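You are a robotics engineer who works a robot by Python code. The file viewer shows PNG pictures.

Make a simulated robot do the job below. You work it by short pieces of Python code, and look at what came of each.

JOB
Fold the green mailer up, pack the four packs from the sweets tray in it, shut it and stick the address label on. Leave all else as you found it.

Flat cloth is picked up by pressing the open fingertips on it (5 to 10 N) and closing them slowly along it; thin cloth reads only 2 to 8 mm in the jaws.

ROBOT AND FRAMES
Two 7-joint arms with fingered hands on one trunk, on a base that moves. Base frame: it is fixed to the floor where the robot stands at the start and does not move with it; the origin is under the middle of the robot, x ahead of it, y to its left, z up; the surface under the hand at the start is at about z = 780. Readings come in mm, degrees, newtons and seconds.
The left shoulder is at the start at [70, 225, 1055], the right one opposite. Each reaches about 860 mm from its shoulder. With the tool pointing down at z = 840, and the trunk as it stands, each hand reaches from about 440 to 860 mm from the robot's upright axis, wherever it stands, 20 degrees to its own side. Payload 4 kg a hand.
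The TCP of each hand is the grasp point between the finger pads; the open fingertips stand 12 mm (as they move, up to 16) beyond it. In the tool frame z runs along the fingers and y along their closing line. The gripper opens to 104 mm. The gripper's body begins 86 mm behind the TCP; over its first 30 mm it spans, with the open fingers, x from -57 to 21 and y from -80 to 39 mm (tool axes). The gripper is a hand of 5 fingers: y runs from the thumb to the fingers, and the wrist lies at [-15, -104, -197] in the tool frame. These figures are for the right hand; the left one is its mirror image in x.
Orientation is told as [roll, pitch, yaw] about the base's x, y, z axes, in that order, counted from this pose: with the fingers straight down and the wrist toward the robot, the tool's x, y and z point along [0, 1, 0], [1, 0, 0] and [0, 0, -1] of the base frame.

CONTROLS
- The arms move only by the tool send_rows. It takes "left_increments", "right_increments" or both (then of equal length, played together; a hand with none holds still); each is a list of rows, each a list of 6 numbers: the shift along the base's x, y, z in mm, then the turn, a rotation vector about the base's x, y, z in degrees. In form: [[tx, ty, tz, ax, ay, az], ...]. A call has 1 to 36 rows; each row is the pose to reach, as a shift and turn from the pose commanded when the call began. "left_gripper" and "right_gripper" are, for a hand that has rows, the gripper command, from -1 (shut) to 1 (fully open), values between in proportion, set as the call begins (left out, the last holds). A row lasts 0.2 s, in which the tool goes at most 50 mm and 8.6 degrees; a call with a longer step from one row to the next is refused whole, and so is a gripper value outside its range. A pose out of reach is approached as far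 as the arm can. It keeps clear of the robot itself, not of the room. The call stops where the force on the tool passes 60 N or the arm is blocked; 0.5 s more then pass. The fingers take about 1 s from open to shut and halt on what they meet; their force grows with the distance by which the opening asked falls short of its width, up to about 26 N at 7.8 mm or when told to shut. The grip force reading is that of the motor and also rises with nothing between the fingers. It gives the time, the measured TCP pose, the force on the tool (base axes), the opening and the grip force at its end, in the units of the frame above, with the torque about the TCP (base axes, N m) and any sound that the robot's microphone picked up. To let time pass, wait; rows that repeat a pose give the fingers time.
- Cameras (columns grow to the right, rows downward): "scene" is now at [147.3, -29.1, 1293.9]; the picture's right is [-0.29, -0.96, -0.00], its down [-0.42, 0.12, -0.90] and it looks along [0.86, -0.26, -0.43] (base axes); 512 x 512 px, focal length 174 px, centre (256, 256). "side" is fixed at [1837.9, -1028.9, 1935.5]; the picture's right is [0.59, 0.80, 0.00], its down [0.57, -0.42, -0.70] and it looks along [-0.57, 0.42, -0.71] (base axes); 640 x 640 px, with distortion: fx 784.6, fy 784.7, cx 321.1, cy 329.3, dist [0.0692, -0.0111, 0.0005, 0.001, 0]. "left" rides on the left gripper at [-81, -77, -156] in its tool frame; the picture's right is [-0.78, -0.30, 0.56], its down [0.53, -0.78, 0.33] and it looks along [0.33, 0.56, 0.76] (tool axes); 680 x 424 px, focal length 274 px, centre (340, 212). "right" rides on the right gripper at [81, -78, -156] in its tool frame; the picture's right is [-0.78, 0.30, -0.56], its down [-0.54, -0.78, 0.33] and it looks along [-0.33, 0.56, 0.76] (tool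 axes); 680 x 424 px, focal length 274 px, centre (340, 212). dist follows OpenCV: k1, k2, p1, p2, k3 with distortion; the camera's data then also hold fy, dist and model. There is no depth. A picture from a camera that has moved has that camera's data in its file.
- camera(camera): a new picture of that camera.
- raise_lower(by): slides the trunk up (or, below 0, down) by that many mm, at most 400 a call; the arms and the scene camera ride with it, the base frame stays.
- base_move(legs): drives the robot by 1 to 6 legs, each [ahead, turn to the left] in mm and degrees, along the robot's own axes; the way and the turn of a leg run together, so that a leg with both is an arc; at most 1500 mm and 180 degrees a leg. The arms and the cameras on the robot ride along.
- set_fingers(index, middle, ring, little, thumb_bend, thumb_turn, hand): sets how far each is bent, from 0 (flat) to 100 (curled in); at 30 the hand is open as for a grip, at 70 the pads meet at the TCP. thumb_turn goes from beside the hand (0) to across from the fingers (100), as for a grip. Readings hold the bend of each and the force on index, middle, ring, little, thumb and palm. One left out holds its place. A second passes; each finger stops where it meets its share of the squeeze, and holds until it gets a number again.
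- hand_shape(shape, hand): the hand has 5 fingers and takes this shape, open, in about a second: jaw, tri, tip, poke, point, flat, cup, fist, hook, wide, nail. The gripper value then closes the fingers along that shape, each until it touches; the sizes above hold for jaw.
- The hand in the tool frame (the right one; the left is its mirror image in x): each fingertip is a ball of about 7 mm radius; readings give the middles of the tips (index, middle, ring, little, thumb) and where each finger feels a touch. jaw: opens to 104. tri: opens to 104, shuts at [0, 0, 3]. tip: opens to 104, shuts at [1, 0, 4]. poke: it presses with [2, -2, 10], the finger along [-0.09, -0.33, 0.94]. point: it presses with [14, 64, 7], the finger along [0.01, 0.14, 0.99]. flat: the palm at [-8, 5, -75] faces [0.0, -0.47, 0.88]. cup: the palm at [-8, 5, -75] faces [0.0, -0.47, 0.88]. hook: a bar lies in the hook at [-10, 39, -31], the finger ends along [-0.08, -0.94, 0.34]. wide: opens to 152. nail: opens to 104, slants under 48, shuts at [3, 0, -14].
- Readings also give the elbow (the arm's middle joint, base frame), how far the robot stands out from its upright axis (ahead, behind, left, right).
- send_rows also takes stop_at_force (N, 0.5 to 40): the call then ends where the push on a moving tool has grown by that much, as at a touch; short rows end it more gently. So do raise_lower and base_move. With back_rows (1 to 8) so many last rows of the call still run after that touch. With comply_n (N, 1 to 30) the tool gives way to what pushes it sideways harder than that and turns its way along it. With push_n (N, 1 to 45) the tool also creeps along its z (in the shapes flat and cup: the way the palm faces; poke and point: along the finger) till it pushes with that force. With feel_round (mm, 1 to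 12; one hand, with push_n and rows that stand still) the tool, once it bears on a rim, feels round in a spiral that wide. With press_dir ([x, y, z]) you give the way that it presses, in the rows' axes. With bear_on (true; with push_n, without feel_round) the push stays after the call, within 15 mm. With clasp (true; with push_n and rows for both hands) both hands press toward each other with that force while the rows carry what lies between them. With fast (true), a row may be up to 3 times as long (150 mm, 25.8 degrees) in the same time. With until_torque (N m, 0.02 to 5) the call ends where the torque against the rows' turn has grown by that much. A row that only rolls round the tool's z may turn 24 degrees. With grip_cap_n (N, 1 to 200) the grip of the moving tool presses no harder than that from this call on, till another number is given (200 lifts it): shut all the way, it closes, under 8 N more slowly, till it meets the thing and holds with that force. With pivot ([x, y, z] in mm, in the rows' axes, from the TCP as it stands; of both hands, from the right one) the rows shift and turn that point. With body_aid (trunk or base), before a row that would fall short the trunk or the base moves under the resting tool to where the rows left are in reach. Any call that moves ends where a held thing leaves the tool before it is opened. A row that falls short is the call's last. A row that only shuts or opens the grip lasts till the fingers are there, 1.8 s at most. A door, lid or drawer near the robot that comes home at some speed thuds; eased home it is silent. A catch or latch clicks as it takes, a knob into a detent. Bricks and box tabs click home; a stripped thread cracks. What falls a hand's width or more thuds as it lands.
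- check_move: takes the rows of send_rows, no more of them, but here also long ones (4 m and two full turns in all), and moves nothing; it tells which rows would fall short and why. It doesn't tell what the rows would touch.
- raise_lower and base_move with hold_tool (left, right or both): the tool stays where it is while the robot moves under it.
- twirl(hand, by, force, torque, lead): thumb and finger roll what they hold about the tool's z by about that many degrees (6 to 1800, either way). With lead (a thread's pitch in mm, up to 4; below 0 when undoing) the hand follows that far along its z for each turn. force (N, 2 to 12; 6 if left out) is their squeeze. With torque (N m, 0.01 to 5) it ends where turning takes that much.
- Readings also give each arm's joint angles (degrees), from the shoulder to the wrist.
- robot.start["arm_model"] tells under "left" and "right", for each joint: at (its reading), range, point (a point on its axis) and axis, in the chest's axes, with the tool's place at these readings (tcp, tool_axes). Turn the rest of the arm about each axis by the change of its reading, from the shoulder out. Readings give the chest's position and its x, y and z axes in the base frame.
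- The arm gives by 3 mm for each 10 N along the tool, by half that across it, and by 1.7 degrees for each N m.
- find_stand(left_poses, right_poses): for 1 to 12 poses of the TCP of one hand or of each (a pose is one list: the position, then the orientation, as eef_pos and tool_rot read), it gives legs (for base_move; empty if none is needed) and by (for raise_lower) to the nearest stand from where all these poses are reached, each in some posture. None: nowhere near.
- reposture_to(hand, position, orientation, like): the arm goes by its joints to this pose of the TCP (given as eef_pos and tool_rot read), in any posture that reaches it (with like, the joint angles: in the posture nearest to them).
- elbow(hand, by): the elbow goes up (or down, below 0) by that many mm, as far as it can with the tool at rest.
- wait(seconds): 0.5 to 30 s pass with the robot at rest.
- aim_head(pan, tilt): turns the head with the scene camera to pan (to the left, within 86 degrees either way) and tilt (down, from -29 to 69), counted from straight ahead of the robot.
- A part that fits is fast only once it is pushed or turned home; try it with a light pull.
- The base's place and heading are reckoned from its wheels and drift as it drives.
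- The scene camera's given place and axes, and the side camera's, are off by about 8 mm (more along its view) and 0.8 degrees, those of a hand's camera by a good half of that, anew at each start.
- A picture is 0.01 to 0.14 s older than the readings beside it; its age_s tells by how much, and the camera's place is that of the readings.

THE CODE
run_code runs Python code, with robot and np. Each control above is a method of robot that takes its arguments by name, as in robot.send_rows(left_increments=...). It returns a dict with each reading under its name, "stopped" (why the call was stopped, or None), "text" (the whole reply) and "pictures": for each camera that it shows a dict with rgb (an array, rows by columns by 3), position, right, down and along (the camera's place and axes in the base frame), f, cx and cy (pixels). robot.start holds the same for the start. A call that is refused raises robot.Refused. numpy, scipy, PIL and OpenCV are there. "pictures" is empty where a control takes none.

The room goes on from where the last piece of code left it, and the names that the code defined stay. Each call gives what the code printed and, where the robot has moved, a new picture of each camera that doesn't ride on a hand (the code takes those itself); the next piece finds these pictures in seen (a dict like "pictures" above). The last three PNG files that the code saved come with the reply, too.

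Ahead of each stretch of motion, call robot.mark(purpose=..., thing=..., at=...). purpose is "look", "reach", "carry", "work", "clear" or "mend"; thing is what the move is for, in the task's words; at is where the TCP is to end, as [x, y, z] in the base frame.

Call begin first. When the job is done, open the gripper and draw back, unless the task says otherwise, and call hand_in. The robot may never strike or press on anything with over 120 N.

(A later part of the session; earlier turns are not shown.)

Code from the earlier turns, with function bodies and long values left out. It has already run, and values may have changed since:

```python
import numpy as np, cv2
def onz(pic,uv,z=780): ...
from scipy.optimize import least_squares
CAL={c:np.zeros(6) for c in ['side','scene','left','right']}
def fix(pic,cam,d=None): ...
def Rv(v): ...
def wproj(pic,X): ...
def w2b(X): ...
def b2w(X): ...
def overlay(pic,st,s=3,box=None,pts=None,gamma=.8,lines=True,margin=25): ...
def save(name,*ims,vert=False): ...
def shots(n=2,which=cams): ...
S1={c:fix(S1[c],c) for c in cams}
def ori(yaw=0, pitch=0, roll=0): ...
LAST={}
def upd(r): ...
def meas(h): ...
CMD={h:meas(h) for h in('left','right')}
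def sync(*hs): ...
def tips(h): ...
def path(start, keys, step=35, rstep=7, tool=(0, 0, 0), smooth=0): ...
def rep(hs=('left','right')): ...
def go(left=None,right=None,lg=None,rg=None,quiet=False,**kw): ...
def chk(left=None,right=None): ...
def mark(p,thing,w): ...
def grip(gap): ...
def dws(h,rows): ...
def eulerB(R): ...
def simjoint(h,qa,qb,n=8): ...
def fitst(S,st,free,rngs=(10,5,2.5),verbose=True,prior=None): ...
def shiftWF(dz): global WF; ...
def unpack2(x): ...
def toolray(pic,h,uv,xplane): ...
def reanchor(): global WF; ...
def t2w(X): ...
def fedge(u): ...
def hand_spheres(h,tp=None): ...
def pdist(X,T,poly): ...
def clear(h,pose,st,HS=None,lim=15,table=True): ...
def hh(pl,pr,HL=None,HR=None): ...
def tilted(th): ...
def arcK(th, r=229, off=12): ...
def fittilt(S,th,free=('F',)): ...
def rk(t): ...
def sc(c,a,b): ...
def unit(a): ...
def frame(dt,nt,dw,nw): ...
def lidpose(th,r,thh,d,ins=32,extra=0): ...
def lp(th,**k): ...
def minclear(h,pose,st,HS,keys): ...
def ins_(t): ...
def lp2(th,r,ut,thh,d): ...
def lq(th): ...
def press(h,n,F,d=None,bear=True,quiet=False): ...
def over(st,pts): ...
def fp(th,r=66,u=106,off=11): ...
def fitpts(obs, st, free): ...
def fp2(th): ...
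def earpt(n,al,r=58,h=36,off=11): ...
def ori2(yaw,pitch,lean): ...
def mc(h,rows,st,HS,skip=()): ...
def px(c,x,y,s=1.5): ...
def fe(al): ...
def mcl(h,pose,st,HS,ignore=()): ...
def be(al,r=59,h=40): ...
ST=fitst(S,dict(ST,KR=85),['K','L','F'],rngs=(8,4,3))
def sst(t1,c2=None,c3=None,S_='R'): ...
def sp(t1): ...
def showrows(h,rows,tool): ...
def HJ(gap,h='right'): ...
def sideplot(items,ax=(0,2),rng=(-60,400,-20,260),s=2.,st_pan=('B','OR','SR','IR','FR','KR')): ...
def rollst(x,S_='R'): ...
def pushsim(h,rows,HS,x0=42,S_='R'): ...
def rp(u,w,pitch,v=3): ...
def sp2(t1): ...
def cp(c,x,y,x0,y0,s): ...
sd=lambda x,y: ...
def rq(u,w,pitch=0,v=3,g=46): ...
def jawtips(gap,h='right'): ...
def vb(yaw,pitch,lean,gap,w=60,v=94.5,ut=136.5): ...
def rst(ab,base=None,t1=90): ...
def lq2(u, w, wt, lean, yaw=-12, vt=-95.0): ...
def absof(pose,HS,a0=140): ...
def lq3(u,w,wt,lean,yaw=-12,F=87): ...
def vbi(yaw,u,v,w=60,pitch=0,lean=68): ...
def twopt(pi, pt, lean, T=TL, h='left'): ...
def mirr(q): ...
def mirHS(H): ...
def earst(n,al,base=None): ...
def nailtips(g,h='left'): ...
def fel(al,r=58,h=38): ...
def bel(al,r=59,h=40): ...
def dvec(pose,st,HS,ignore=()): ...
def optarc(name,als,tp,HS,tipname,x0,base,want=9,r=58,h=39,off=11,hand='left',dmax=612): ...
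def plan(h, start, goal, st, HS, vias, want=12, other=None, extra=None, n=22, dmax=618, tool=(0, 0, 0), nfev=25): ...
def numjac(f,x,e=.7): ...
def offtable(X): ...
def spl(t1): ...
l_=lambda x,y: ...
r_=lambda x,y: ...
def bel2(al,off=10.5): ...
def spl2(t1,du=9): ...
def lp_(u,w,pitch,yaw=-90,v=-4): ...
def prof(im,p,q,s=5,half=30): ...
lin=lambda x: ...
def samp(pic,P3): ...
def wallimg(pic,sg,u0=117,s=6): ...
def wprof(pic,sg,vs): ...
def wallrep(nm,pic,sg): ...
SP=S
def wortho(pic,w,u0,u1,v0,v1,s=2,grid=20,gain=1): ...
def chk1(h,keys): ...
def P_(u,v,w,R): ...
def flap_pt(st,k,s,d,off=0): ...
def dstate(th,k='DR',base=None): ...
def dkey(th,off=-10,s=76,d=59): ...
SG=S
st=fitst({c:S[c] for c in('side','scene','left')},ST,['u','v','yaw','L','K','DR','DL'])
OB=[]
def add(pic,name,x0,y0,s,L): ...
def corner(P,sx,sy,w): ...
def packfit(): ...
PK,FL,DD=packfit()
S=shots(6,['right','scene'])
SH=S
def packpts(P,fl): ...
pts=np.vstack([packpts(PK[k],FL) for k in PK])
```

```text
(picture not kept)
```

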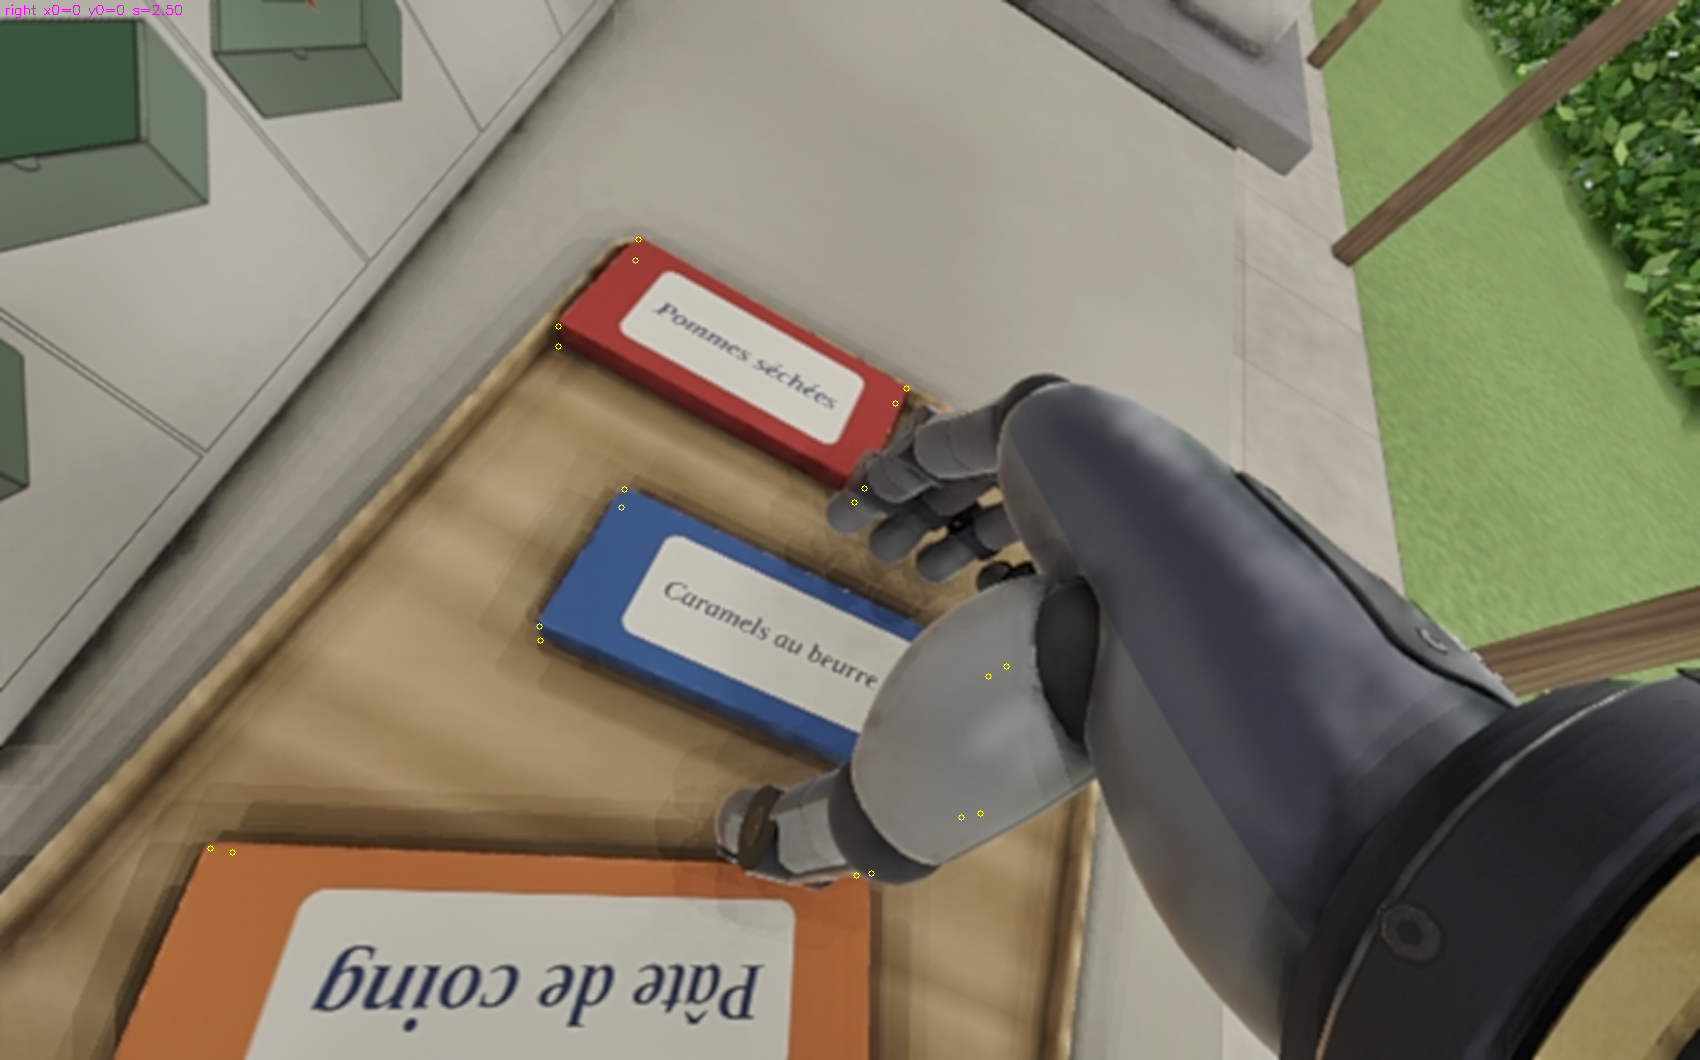

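```python
add(SH['right'],'hand2',180,105,9,[('r',-1,1,1,385,215),('r',-1,1,0,392,280),('r',1,-1,1,1650,447),('b',1,1,1,628,802),('b',-1,1,1,315,1290),('b',-1,1,0,325,1348)])
add(SH['right'],'hand2',0,0,2.5,[('r',1,1,1,641,238),('o',1,1,1,208,843)])
PK,FL,DD=packfit()
def cpic(pic,n):return fix(pic,pic['cam'],np.array(CAL[pic['cam']])+DD[n])
RO=[]
def addr(pic,n,x0,y0,s,L):
    p=cpic(pic,n)
    for e,x,y in L:RO.append((p,e,np.array([x/s+x0,y/s+y0]),n))
addr(SP['side'],'side',235,390,6,[('l',130,265),('l',700,70),('f',830,140),('f',1000,445),('f',1150,700),('r',560,1218),('r',900,1085),('r',1200,963),('n',110,420),('n',260,790),('n',420,1160)])
addr(S1['right'],'hand1',205,175,9,[('l',545,185),('l',385,590),('l',180,1060),('f',700,130),('f',1100,330),('f',1520,555),('n',250,1345),('n',700,1480),('n',1450,1680),('r',1672,1500)])
addr(SG['right'],'hand',205,120,10,[('f',330,205),('f',60,540)]);addr(SG['right'],'hand',0,0,2.8,[('f',440,680),('f',20,1165),('n',1105,1050)])
addr(SH['right'],'hand2',180,105,9,[('f',330,215),('f',90,480),('r',1740,497)]);addr(SH['right'],'hand2',0,0,2.5,[('f',200,675),('f',30,855),('n',1085,900)])
def tf(x):
    res=[]
    for p,e,uv,n in RO:
        X=b2w(onz(p,uv,w2b(np.array([500,150,x[5]]))[2]));q=Rv([0,0,-x[2]])@(X-[x[0],x[1],0])
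        res.append({'l':q[0]+x[3],'r':q[0]-x[3],'f':q[1]-x[4],'n':q[1]+x[4]}[e])
    return np.array(res)
s=least_squares(tf,[550,150,13,160,115,15],loss='soft_l1');TR=s.x;print(TR.round(1),np.sqrt(np.diag(np.linalg.inv(s.jac.T@s.jac))).round(1));print(s.fun.round(1))
def totray(X):return Rv([0,0,-TR[2]])@(np.array(X,float)-[TR[0],TR[1],0])
for k in PK:print(k,[totray(corner(PK[k],sx,sy,0))[:2].round(1).tolist() for sx in(-1,1) for sy in(-1,1)])
```

```text
y [415.7 127.5  12.  170.   38.3  20.6] [1.2 1.2 0.3 1.  0.7 2. ]
o [488.6 150.3  31.8 149.5  51.1  18.9] [1.2 1.2 0.3 1.  0.7 2. ]
b [589.  153.1  15.3 139.5  49.7  18.8] [1.3 1.2 0.3 0.9 0.5 1.9]
r [668.7 233.6  12.9 119.7  55.9  16.7] [1.7 1.4 0.3 0.9 0.6 1.7]
floor 7.0 1.9 rms 0.92 {'hand': [-0.1, 0.1, -0.1, -0.1, -0.1, 0.0], 'hand1': [-0.3, -0.3, 0.4, 0.0, 0.1, 0.1], 'hand2': [0.1, 0.4, 0.4, -0.0, -0.1, -0.1], 'scene': [0.5, -0.7, 0.8, 0.0, -0.1, 0.2], 'side': [0.7, 0.9, -10.6, 0.2, -0.0, 0.5]}
[551.3 150.2  13.4 163.5 119.2  14.3] [0.5 0.3 0.2 0.5 0.3 0.7]
[-2.7 -4.6  0.9 -1.2 -0.8  0.1  0.7 -0.1 -0.3 -1.6 -0.1  0.4  2.   0.8
 -3.5 -0.1  0.3  0.  -1.   0.9 -1.4  0.6 -0.1 -2.3  0.9  0.8  0.1 -0.5
  0.3  1.5  1.4  0.8]
y [[-158.5, -75.2], [-154.2, 94.8], [-120.1, -76.1], [-115.9, 93.8]]
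o [[-61.5, -64.4], [-108.8, 77.5], [-13.0, -48.2], [-60.3, 93.7]]
b [[14.8, -76.5], [10.2, 62.9], [64.5, -74.8], [59.9, 64.6]]
r [[105.0, -5.7], [106.1, 114.0], [160.9, -6.2], [162.0, 113.5]]
at 397 s; pictures: none, as the robot has not moved
```

```python
def gpose(k,w,pitch=1.5,roll=8,dy=0,dx=0):
    P=PK[k];R=ori(P[2]-90,pitch,roll);Rz=Rv([0,0,P[2]])
    return (np.array([P[0],P[1],w])+Rz@np.array([dy,3+dx,0.]),R)
g=gpose('b',15)
mark('reach','blue pack in the sweets tray',g[0])
go(right=path(CMD['right'],[gpose('b',26)],step=12),rg=grip(76),quiet=True)
r=go(right=path(CMD['right'],[g],step=2.5),rg=grip(76),stop_at_force=2.5)
print(tips('right').round(1))
```

```text
t 400.3 stopped: None
  ! right_touch: [-, [-15.4, 46.1, 12.4], -, -, -]
  ! right joints allow a turn about the tool's z of: [60.0, -70.0]
  right tcp [590.4 153.8  16.9] err [ 2.2 -2.2  1.9] 0.3 F [0.1 0.  1.1] gap 75.1 fing [0.0, 1.1, 0.1, 0.0, 0.0, 0.0] q [33, 48, -26, 71, 16, -80, 88]
[[632.2 171.3  14.6]
 [637.5 155.4  12.8]
 [641.5 139.6  14.1]
 [642.8 123.   24.9]
 [546.8 142.4  12.9]]
at 400 s; pictures: scene, side
```

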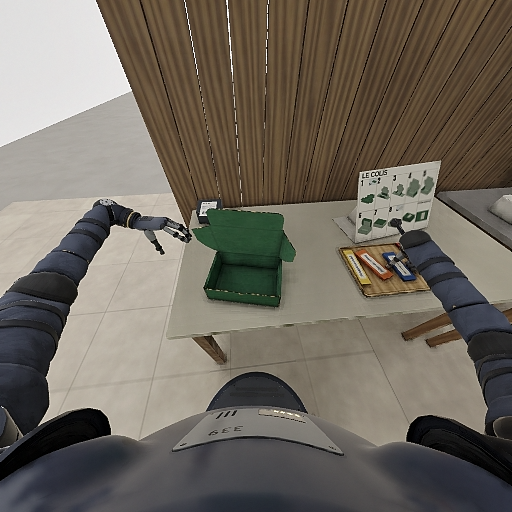

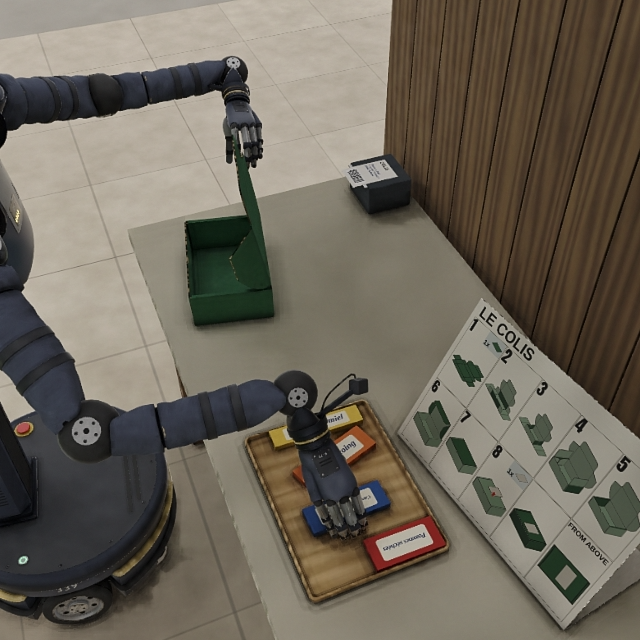

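```python
sync('right');p,Rc=CMD['right']
r=go(right=[(p+[0,0,1.5],Rc)],rg=-1,grip_cap_n=14)
print(LAST['right_grasp_force'],np.array(LAST['right_fingertips']))
S=shots(2,['right'])
save('b.png',overlay(S['right'],ST,2.5,[100,60,560,400],lines=False,gamma=.8))
```

```text
t 401.0 stopped: None
  ! right joints allow a turn about the tool's z of: [60.0, -70.0]
  right tcp [590.5 153.7  17.4] err [ 0.  -0.1 -1. ] 0.2 F [0.1 0.3 0.6] gap 61.2 fing [0.0, 0.1, 0.1, 0.1, 0.0, 0.1] q [33, 48, -26, 71, 16, -81, 88]
0.1 [[  6.8  37.2   3.8]
 [-11.2  38.2   4.5]
 [-27.4  38.8   0.1]
 [-42.2  35.4  -9.2]
 [  0.8 -37.8   3. ]]
at 401 s; pictures: scene, side, b.png
```

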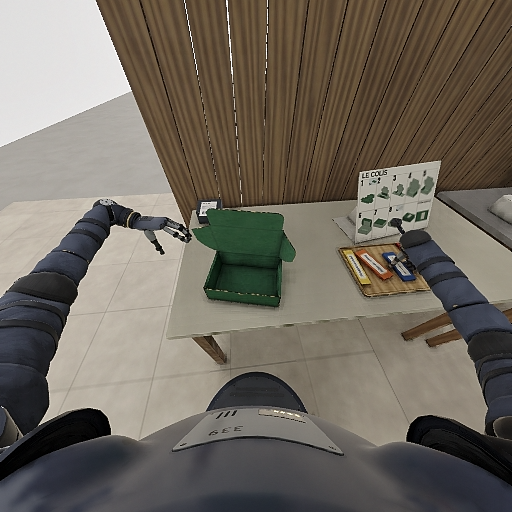

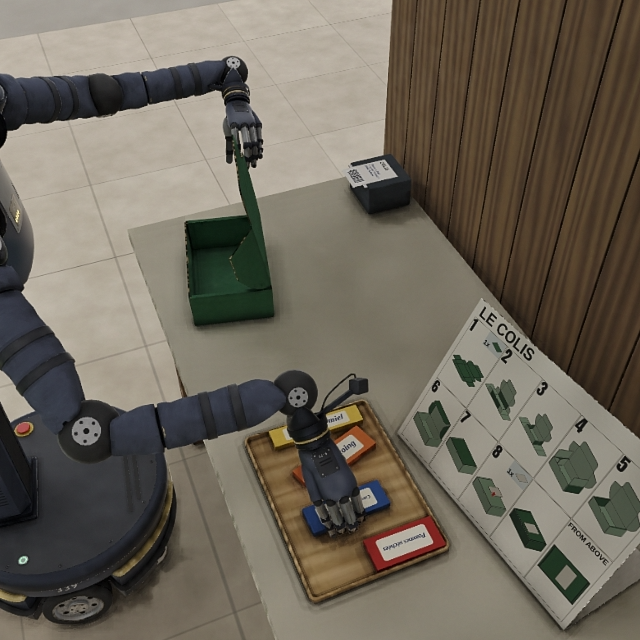

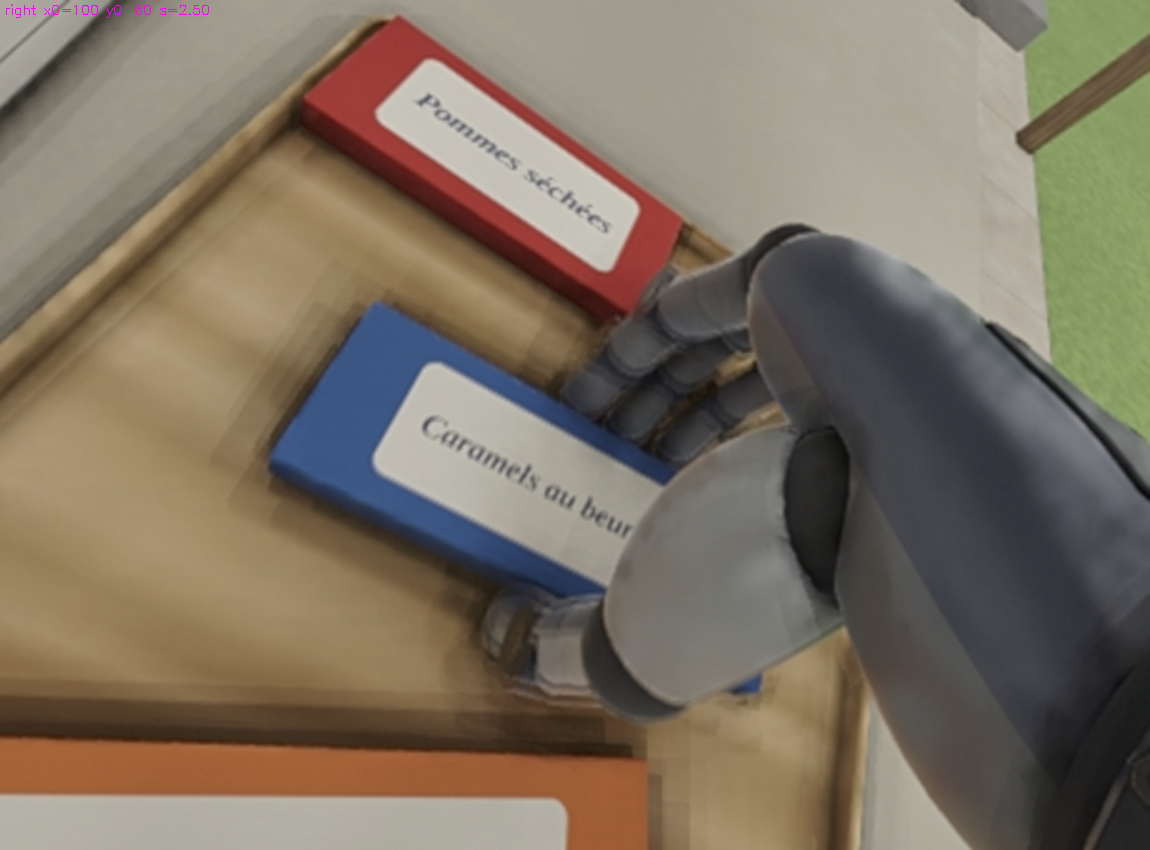

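```python
def withpack(HS,L,W,zb=13,t=13):
    N,C,r=HS;X=[(x,y,zb-t/2) for x in np.linspace(-L/2-3+6,L/2-3-6,12) for y in(-W/2+6,W/2-6)]
    return np.r_[N,['pack']*len(X)],np.vstack([C,X]),np.r_[r,[7.]*len(X)]
def carry_rows(wend,pitch=1.5,roll=8,du=0,dv=0):
    p,Rc=CMD['right'];u0,v0=ST['u']-3+du,ST['v']+dv;y0=np.degrees(np.arctan2(-Rc[0,1],Rc[1,1]));yb=ST['yaw']
    keys=[(p+[-4,-6,45],Rc),P_((p[0]+150)/2,(p[1]-60)/2-25,112,ori(y0*.5,pitch,roll)),P_(150,-62,120,ori(-4,pitch,roll)),P_(u0+22,v0-38,120,ori(yb,pitch,roll)),P_(u0,v0,104,ori(yb,pitch,roll)),P_(u0,v0,wend+14,ori(yb,pitch,roll))]
    rows=path(CMD['right'],keys,step=38,rstep=7.5,smooth=16)
    return [(p+[0,0,10],Rc)]+rows+path(rows[-1],[P_(u0,v0,wend,ori(yb,pitch,roll))],step=7)
rows=carry_rows(17.0);HP=withpack(HJ(50),140,50)
print(len(rows));chk(right=rows)
for q in rows[8:]:print(q[0].round(0),mcl('right',q,ST,HP),hh(CMD['left'],q,HJ(104,'left'),HP)[0])
```

```text
24
check: every row is in reach
right fingertips at the last pose, as now bent (base frame): [[679.0, -423.0, 794.0], [693.0, -431.0, 792.0], [708.0, -438.0, 793.0], [728.0, -437.0, 803.0], [654.0, -482.0, 793.0]]
[364.  20. 112.] (99,) 473
[328.   6. 114.] (99,) 448
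[293.  -8. 115.] (82.2, 'pack', 'DR') 425
[257. -21. 116.] (57.5, 'pack', 'DR') 405
[222. -35. 117.] (28.7, 'pack', 'DR') 380
[187. -48. 119.] (33.1, 'pack', 'SR') 348
[151. -60. 120.] (23.1, 'index', 'DR') 315
[113. -56. 120.] (12.2, 'ring', 'DR') 277
[ 76. -50. 120.] (16.4, 'little', 'DR') 240
[ 38. -44. 120.] (13.5, 'pack', 'SR') 203
[  2. -34. 118.] (28.6, 'pack', 'F') 167
[-18.  -6. 105.] (15.4, 'ring', 'L') 143
[-22.   1.  69.] (15.9, 'ring', 'L') 153
[-22.   1.  31.] (4.7, 'pack', 'B') 174
[-22.   1.  24.] (-2.3, 'pack', 'B') 172
[-22.   1.  17.] (-8.3, 'pack', 'B') 171
at 401 s; pictures: scene, side
```

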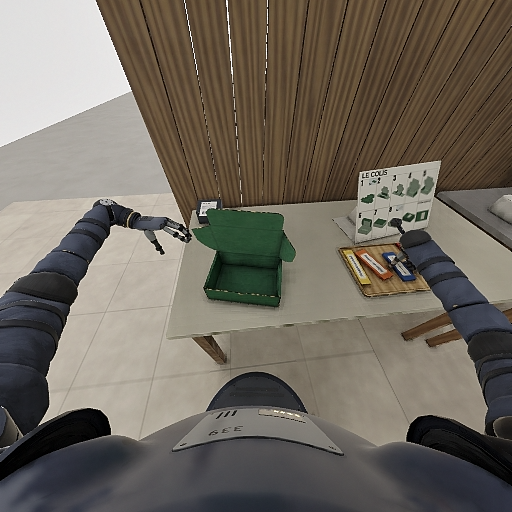

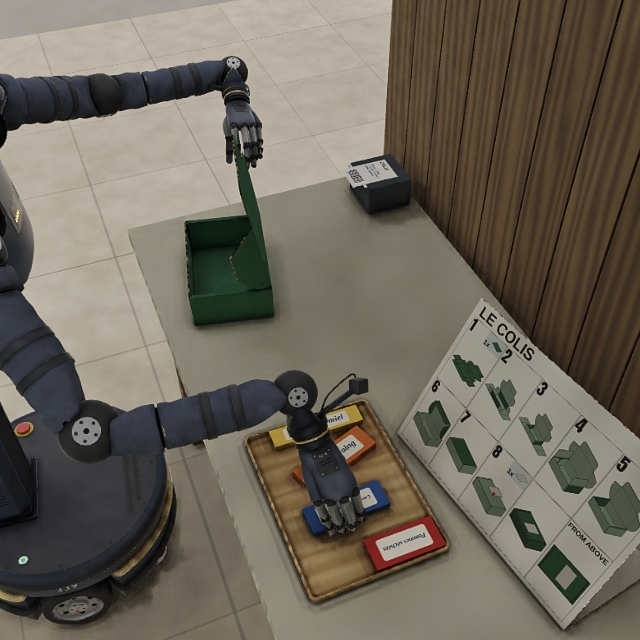

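```python
def carry(name,wend,wid,**kw):
    rows=carry_rows(wend,**kw)
    mark('carry',name+' pack into the mailer',rows[-1][0])
    r=go(right=rows[:3],rg=-1)
    if r['stopped'] or abs(LAST['right_finger_gap']-wid)>7 or sum(LAST['right_finger forces'])<4:
        print('grip not good');return False
    r=go(right=rows[3:],rg=-1);return not r['stopped']
ok=carry('blue',17.5,49)
print(np.array(LAST['right_fingertips']))
S=shots(3)
save('a.png',overlay(S['side'],ST,600),overlay(S['scene'],ST,600))
save('b.png',overlay(S['right'],ST,2.5,[0,0,680,424],lines=True,gamma=.7))
```

```text
t 402.9 stopped: None
  ! right_touch: [[6.4, 23.6, 4.4], [-11.0, 23.6, 3.6], [-26.1, 22.7, -0.2], -, [1.0, -25.5, 2.9]]
  ! right joints allow a turn about the tool's z of: [90.0, -160.0]
  right tcp [557.7 131.8  69.3] err [ 0.3  1.  -0.6] 0.1 F [ 0.2 -0.1 -0.8] gap 44.9 fing [8.1, 3.7, 1.7, 0.0, 13.5, 0.0] q [30, 54, -24, 87, 20, -89, 88]
t 407.4 stopped: None
  ! right_touch: [[5.7, 24.3, 3.3], [-11.2, 23.7, 3.4], [-26.9, 22.8, -0.1], -, [-0.3, -26.3, 3.1]]
  ! right joints allow a turn about the tool's z of: [40.0, -240.0]
  right tcp [-21.8   1.6  18. ] err [-0.2  1.   0.5] 0.1 F [ 0.1 -0.3 -0.4] gap 44.5 fing [7.6, 3.5, 2.0, 0.0, 13.4, 0.1] q [40, 11, -68, 102, 6, -90, 79]
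[[  6.   28.9   4.6]
 [-11.   28.6   3.3]
 [-28.5  27.6   0.4]
 [-42.9  43.2 -12. ]
 [  0.  -31.4   2.5]]
at 407 s; pictures: scene, side, a.png, b.png
```

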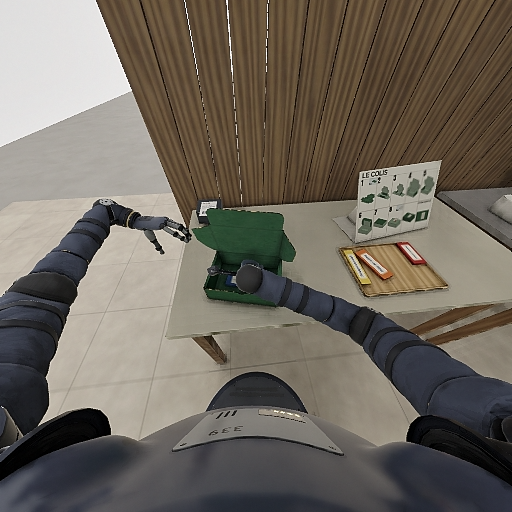

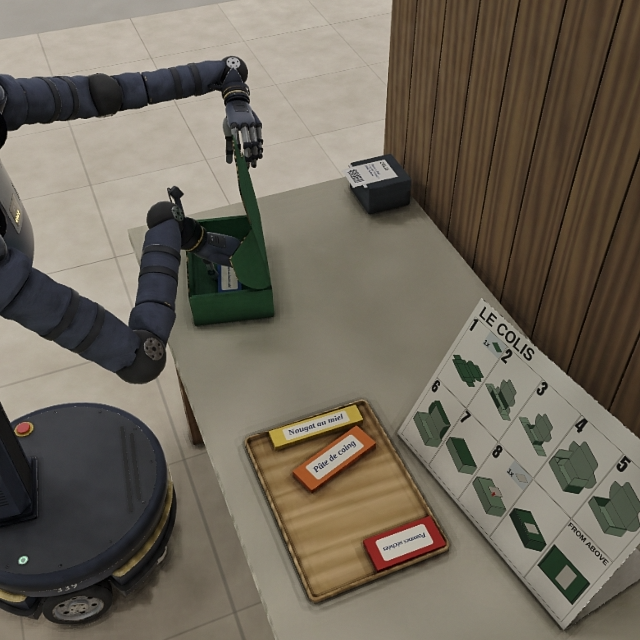

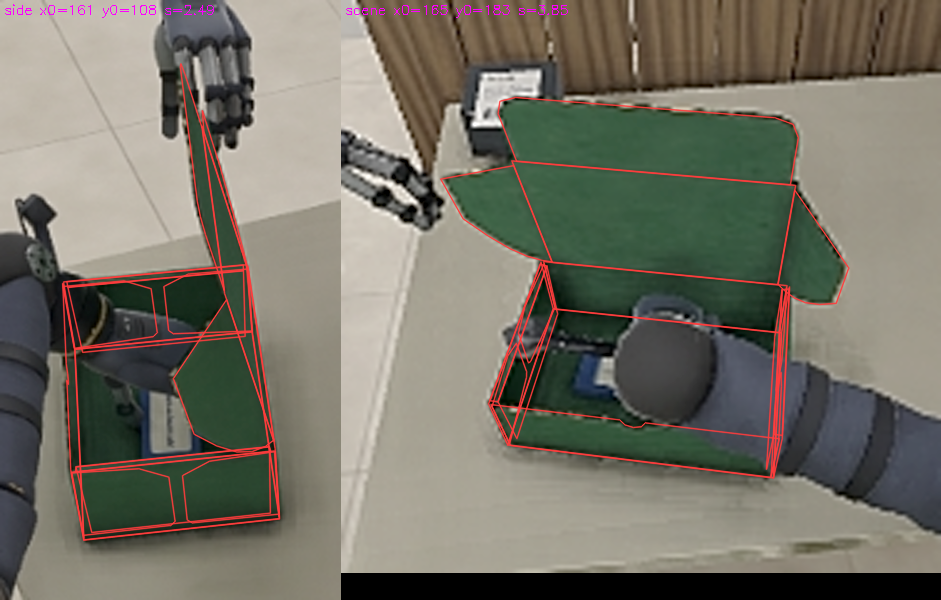

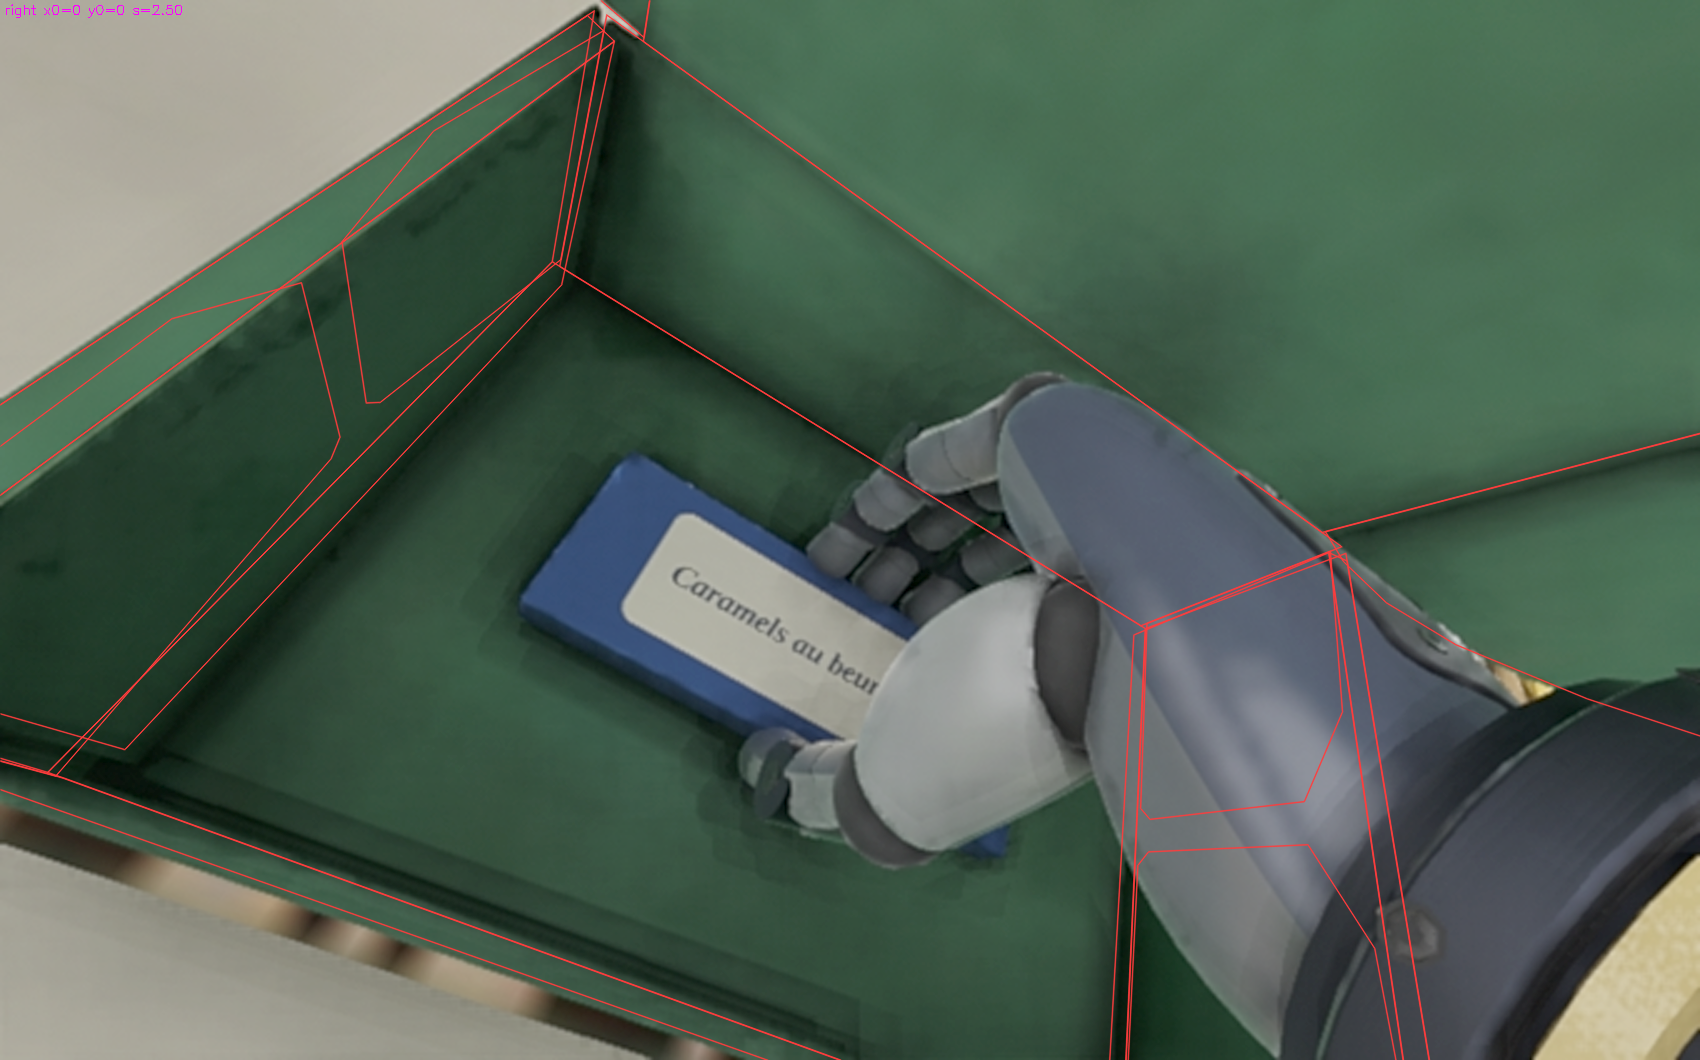

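```python
def back_rows(goal):
    p,Rc=CMD['right'];y1=np.degrees(np.arctan2(-goal[1][0,1],goal[1][1,1]));g=goal[0]
    keys=[(np.array([p[0],p[1]-3,100.]),Rc),(np.array([p[0]+30,p[1]-42,116.]),Rc),P_(150,-62,116,ori(-8,1.5,9)),P_((g[0]+150)/2,(g[1]-60)/2-20,100,ori(y1*.55,2,10)),(g+[-10,-8,30],goal[1]),goal]
    return path(CMD['right'],keys,step=42,rstep=8,smooth=16)
for rol in(11,13,15):
    q=gpose('r',16,3,rol,dy=-9,dx=2);print(rol,dws('right',[q]))
gap=68;dyr=PK['r'][4]/2+3-(gap/2+7.7)
hov=gpose('r',40,3,14,dy=dyr,dx=2)
rows=[(CMD['right'][0]-[0,0,1],CMD['right'][1])]*2+back_rows(hov)
print(len(rows),[mcl('right',q,ST,HJ(68))[0] for q in rows[2:12]])
chk(right=rows+[gpose('r',16,3,14,dy=dyr,dx=2)])
```

```text
11 [635]
13 [631]
15 [627]
23 [15.2, 13.9, 21.0, 23.0, 11.9, 17.1, 29.3, 59.2, 93.1, 90.6]
check: every row is in reach
right fingertips at the last pose, as now bent (base frame): [[1409.0, -565.0, 795.0], [1405.0, -580.0, 790.0], [1399.0, -597.0, 790.0], [1409.0, -618.0, 799.0], [1350.0, -554.0, 791.0]]
at 407 s; pictures: scene, side
```

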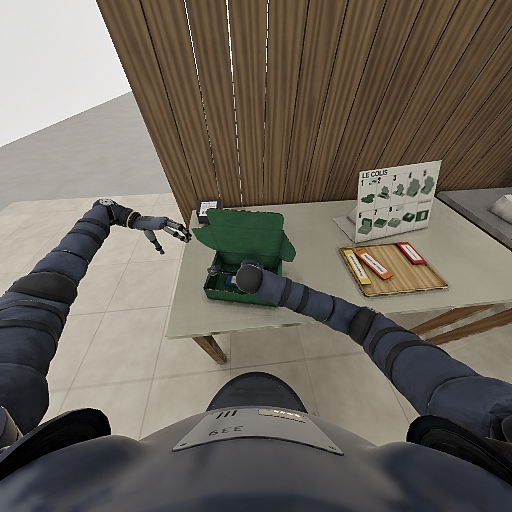

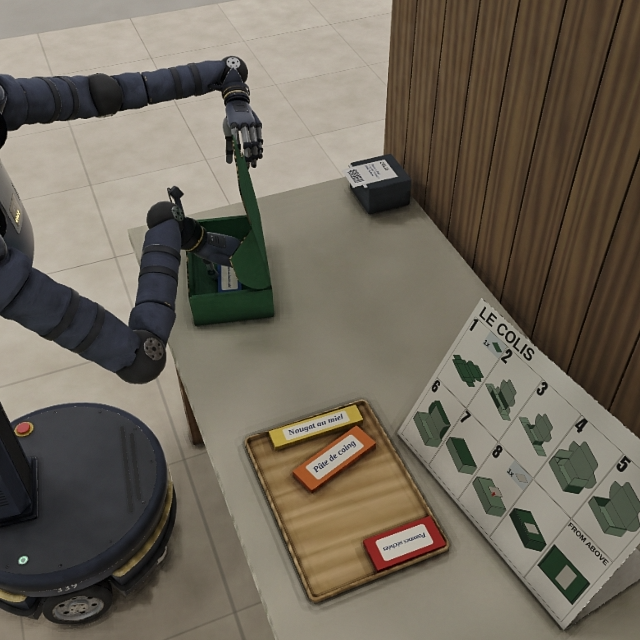

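```python
mark('clear','blue pack',CMD['right'][0]+[0,0,80])
go(right=[CMD['right']],rg=grip(gap),quiet=True);print(LAST['clock'],LAST['right_finger_gap'])
mark('reach','red pack in the sweets tray',hov[0])
r=go(right=back_rows(hov),rg=grip(gap))
print(tips('right').round(1));print(np.array([totray(t) for t in tips('right')]).round(1))
S=shots(5);SI=S
pts=np.vstack([packpts(PK['r'],FL),tips('right')])
save('a.png',overlay(S['side'],ST,600),overlay(S['scene'],ST,600),overlay(S['left'],ST,600))
save('b.png',overlay(S['right'],ST,7,[190,120,460,380],lines=False,gamma=.8,pts=pts))
```

```text
408.8 67.9
t 413.5 stopped: None
  ! right joints allow a turn about the tool's z of: [10.0, -50.0]
  right tcp [656.3 235.   39.3] err [-0.8 -1.  -0.7] 0.2 F [ 0.3 -0.8 -0.1] gap 68.4 fing [0.1, 0.0, 0.0, 0.0, 0.0, 0.0] q [54, 41, -32, 36, 13, -62, 82]
[[695.3 249.8  39.2]
 [699.  234.1  34.5]
 [702.2 216.9  34.8]
 [707.4 200.6  44.1]
 [614.5 227.7  33.9]]
[[163.2  63.5  39.2]
 [163.1  47.3  34.5]
 [162.2  29.9  34.8]
 [163.5  12.8  44.1]
 [ 79.4  60.7  33.9]]
at 413 s; pictures: scene, side, a.png, b.png
```

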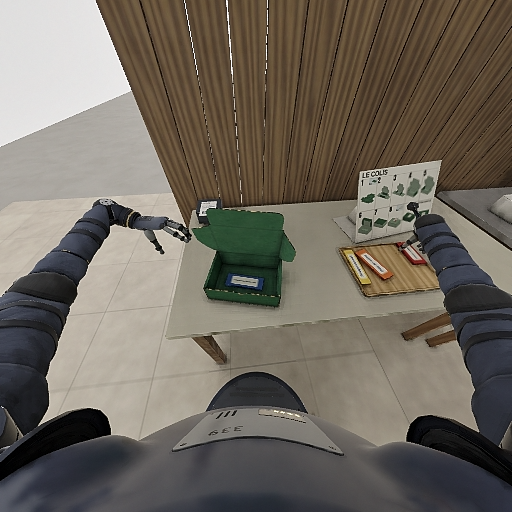

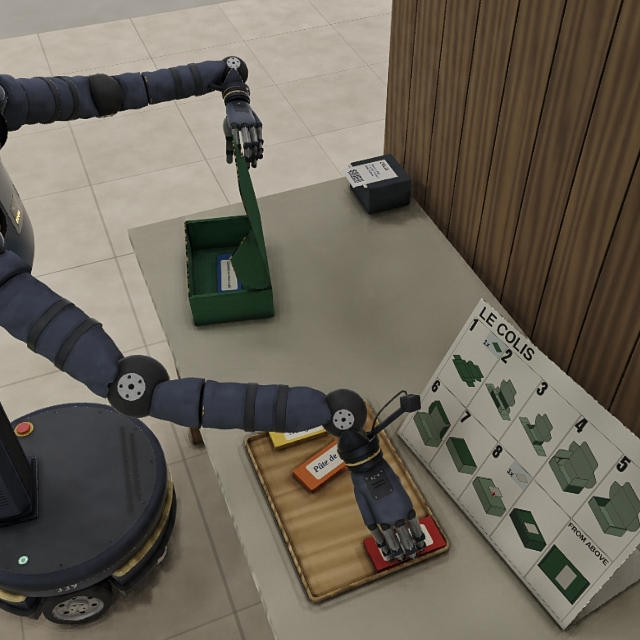

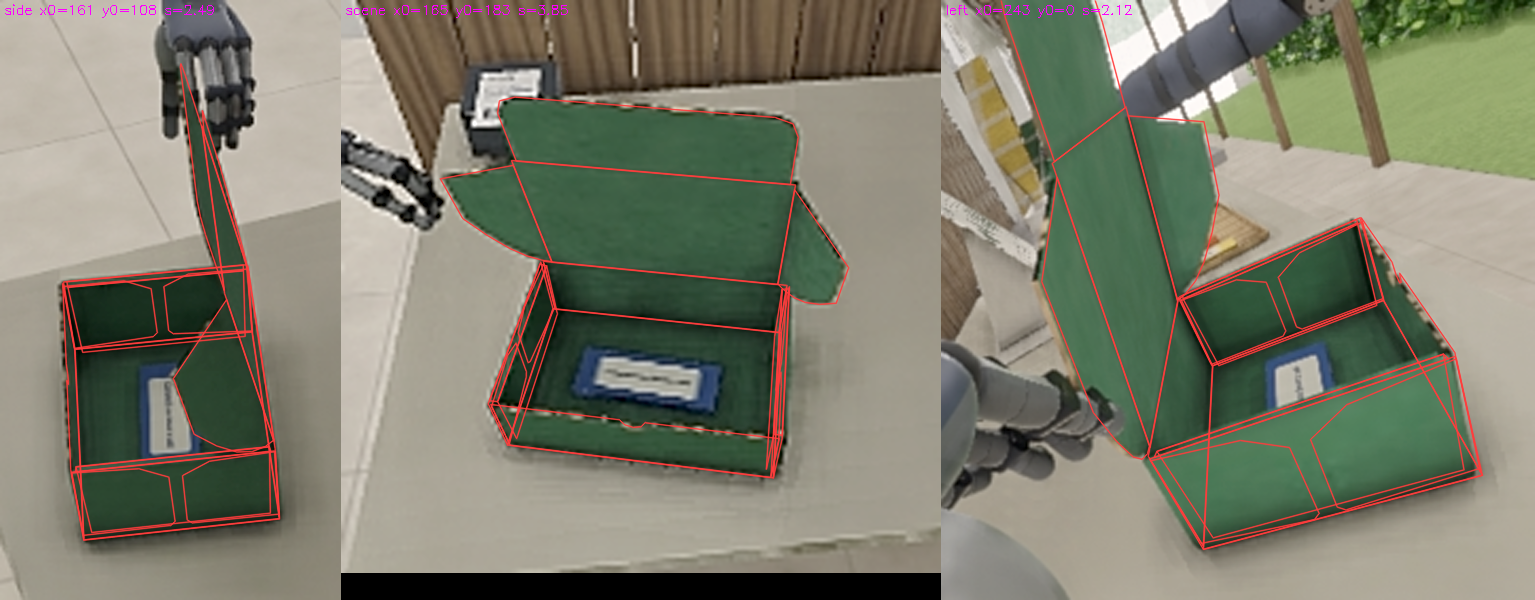

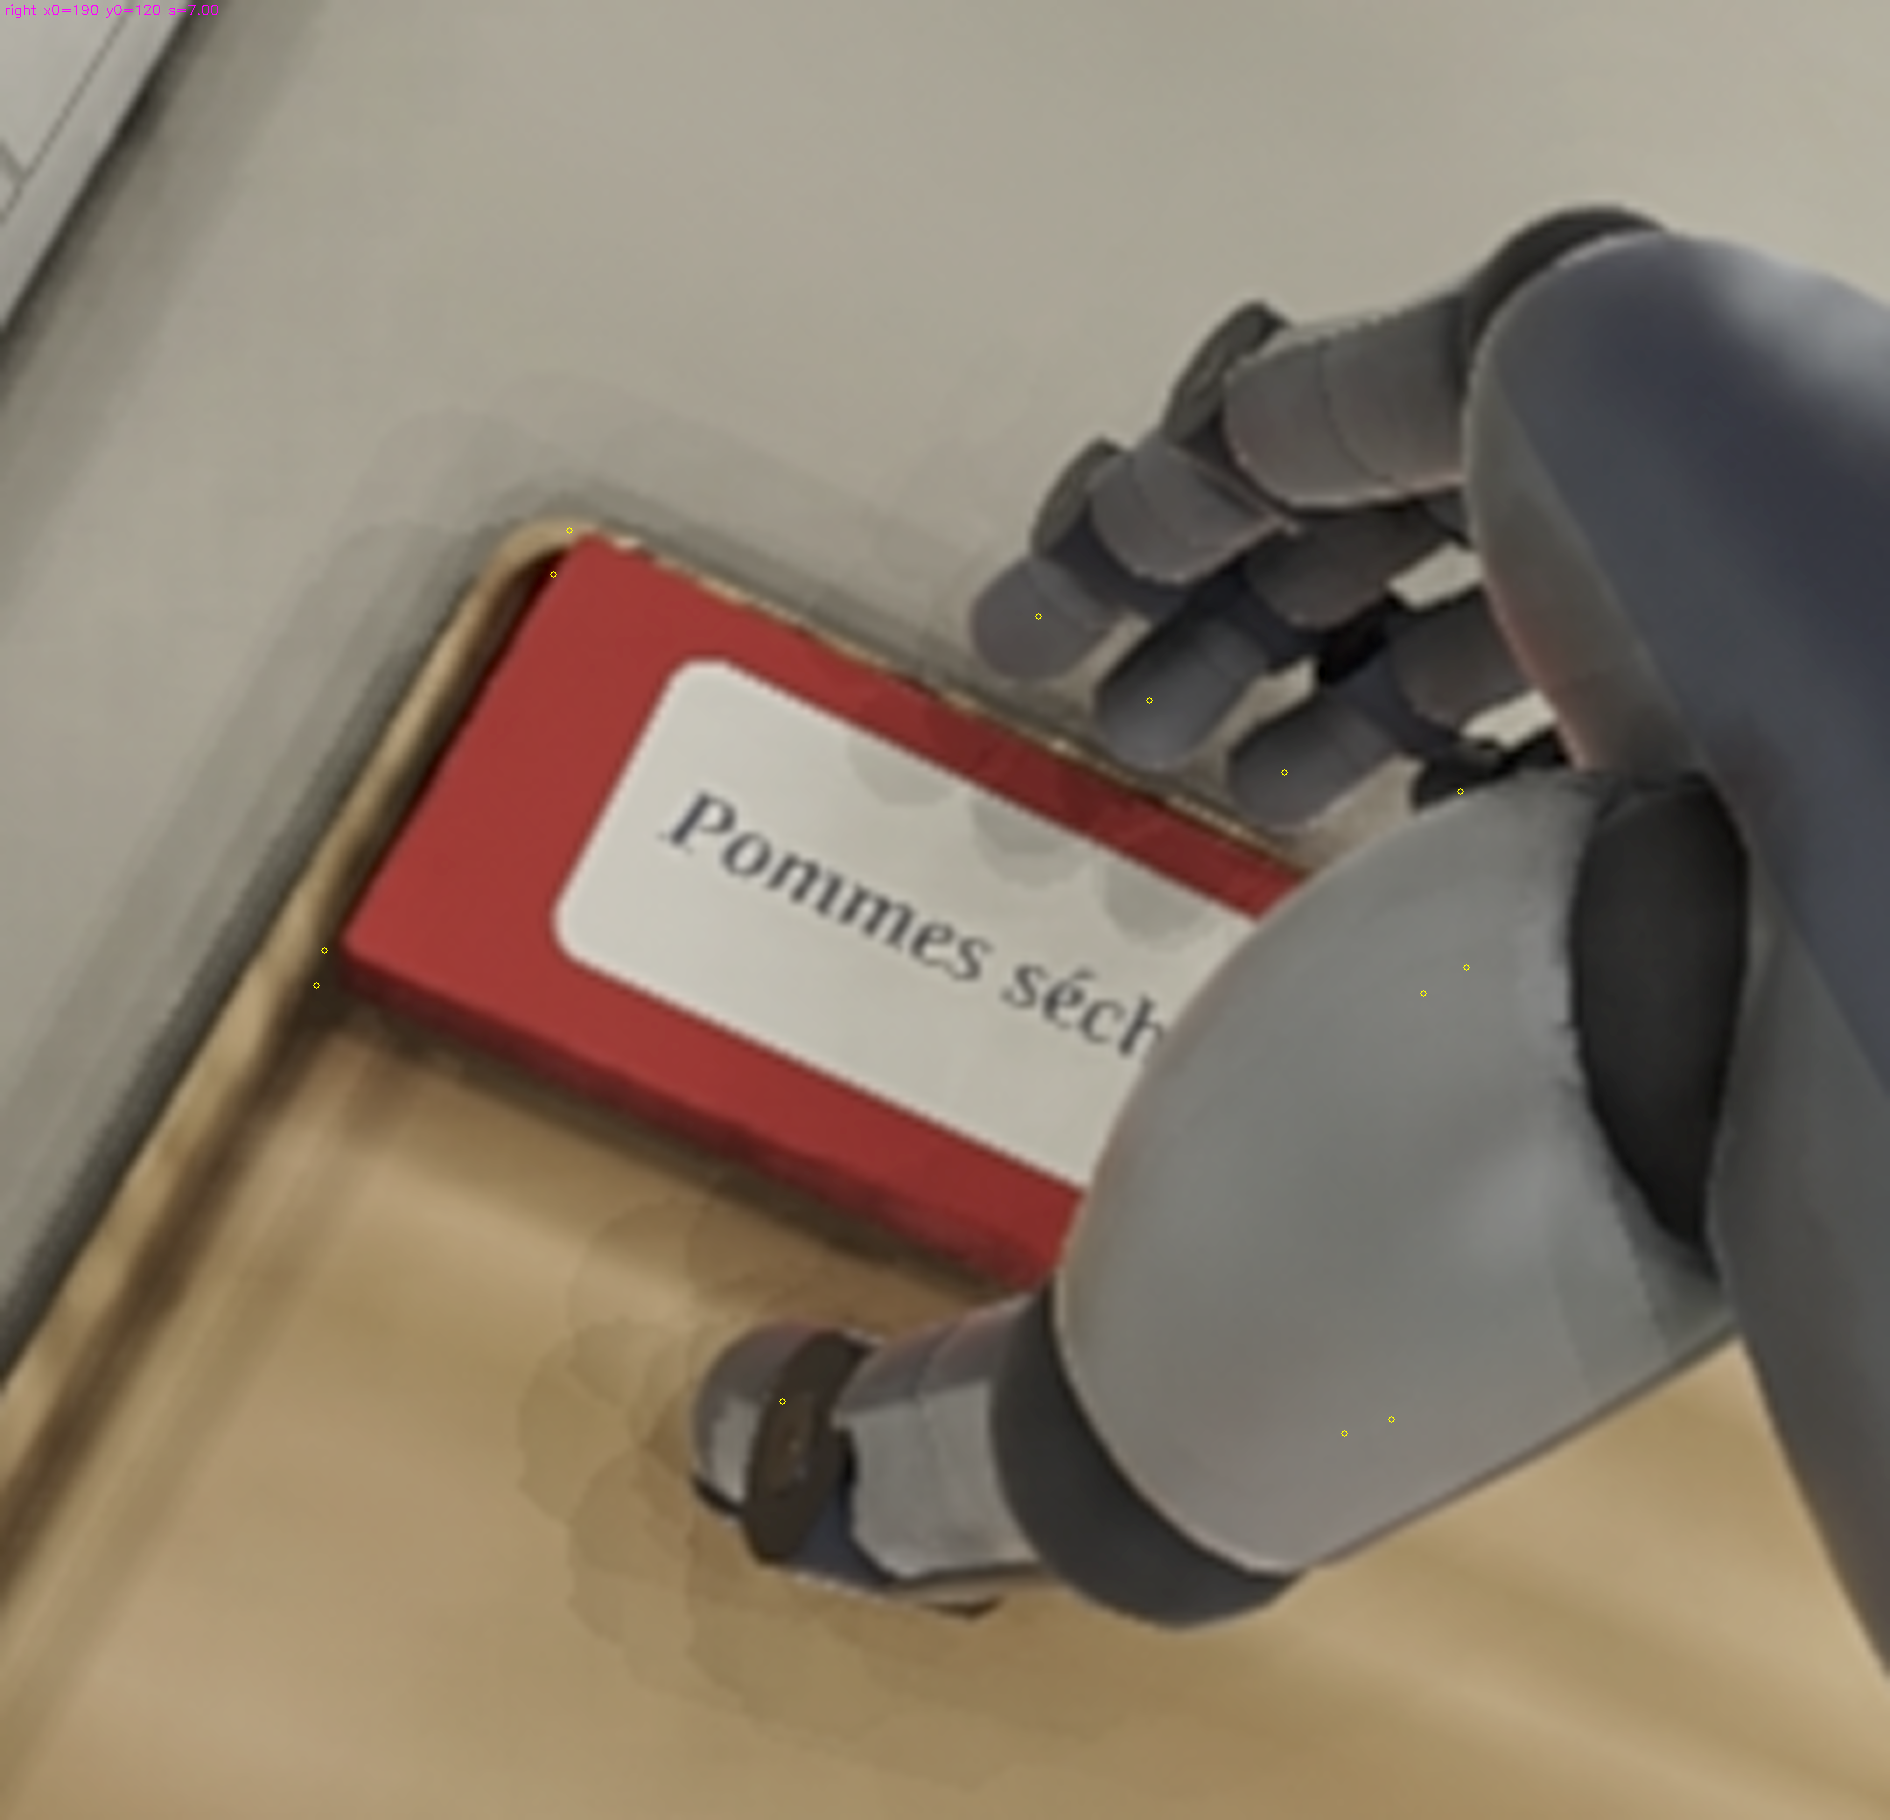

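```python
eu=Rv([0,0,TR[2]])@np.array([1.,0,0]);ev=Rv([0,0,TR[2]])@np.array([0,1.,0])
p,Rc=CMD['right'];pm=meas('right')[0]
q1=(p+eu*3+[0,0,-6],Rc);q2=(p+eu*3+[0,0,-17],Rc)
mark('reach','red pack in the sweets tray',q2[0])
r=go(right=path(CMD['right'],[q1,q2],step=2.5),rg=grip(gap),stop_at_force=1.5)
print(np.array([totray(t) for t in tips('right')]).round(1))
def touches(h):
    p,R=meas(h);out=[]
    line=[l for l in LAST['text'].split('\n') if l.startswith(h+'_touch')]
    if not line:return []
    for i,t in enumerate(eval(line[0].split(':',1)[1].replace('-,','None,').replace('-]','None]'))):
        if t is not None:out.append((i,(p+R@np.array(t))))
    return out
print([(i,totray(t).round(1)) for i,t in touches('right')])
S=shots(2,['right'])
save('b.png',overlay(S['right'],ST,5,[190,100,460,360],lines=False,gamma=.8))
```

```text
t 415.8 stopped: stopped in row 8 (right hand): the force on the tool changed by as much as was asked; the commanded pose now lies on the row's line, as far along as the tool got
  ! right joints allow a turn about the tool's z of: [10.0, -50.0]
  ! stopped in row 8 (right hand): the force on the tool changed by as much as was asked; the commanded pose now lies on the row's line, as far along as the tool got
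  right tcp [660.3 236.7  24. ] err [0. 0. 0.] 0.0 F [0.4 0.5 1.3] gap 68.4 fing [0.0, 0.1, 0.0, 0.1, 0.0, 0.0] q [56, 40, -32, 31, 12, -58, 81]
[[167.5  64.2  24. ]
 [167.1  48.6  19.7]
 [166.5  30.6  19.5]
 [167.8  13.5  28.8]
 [ 83.7  61.4  18.5]]
[]
at 416 s; pictures: scene, side, b.png
```

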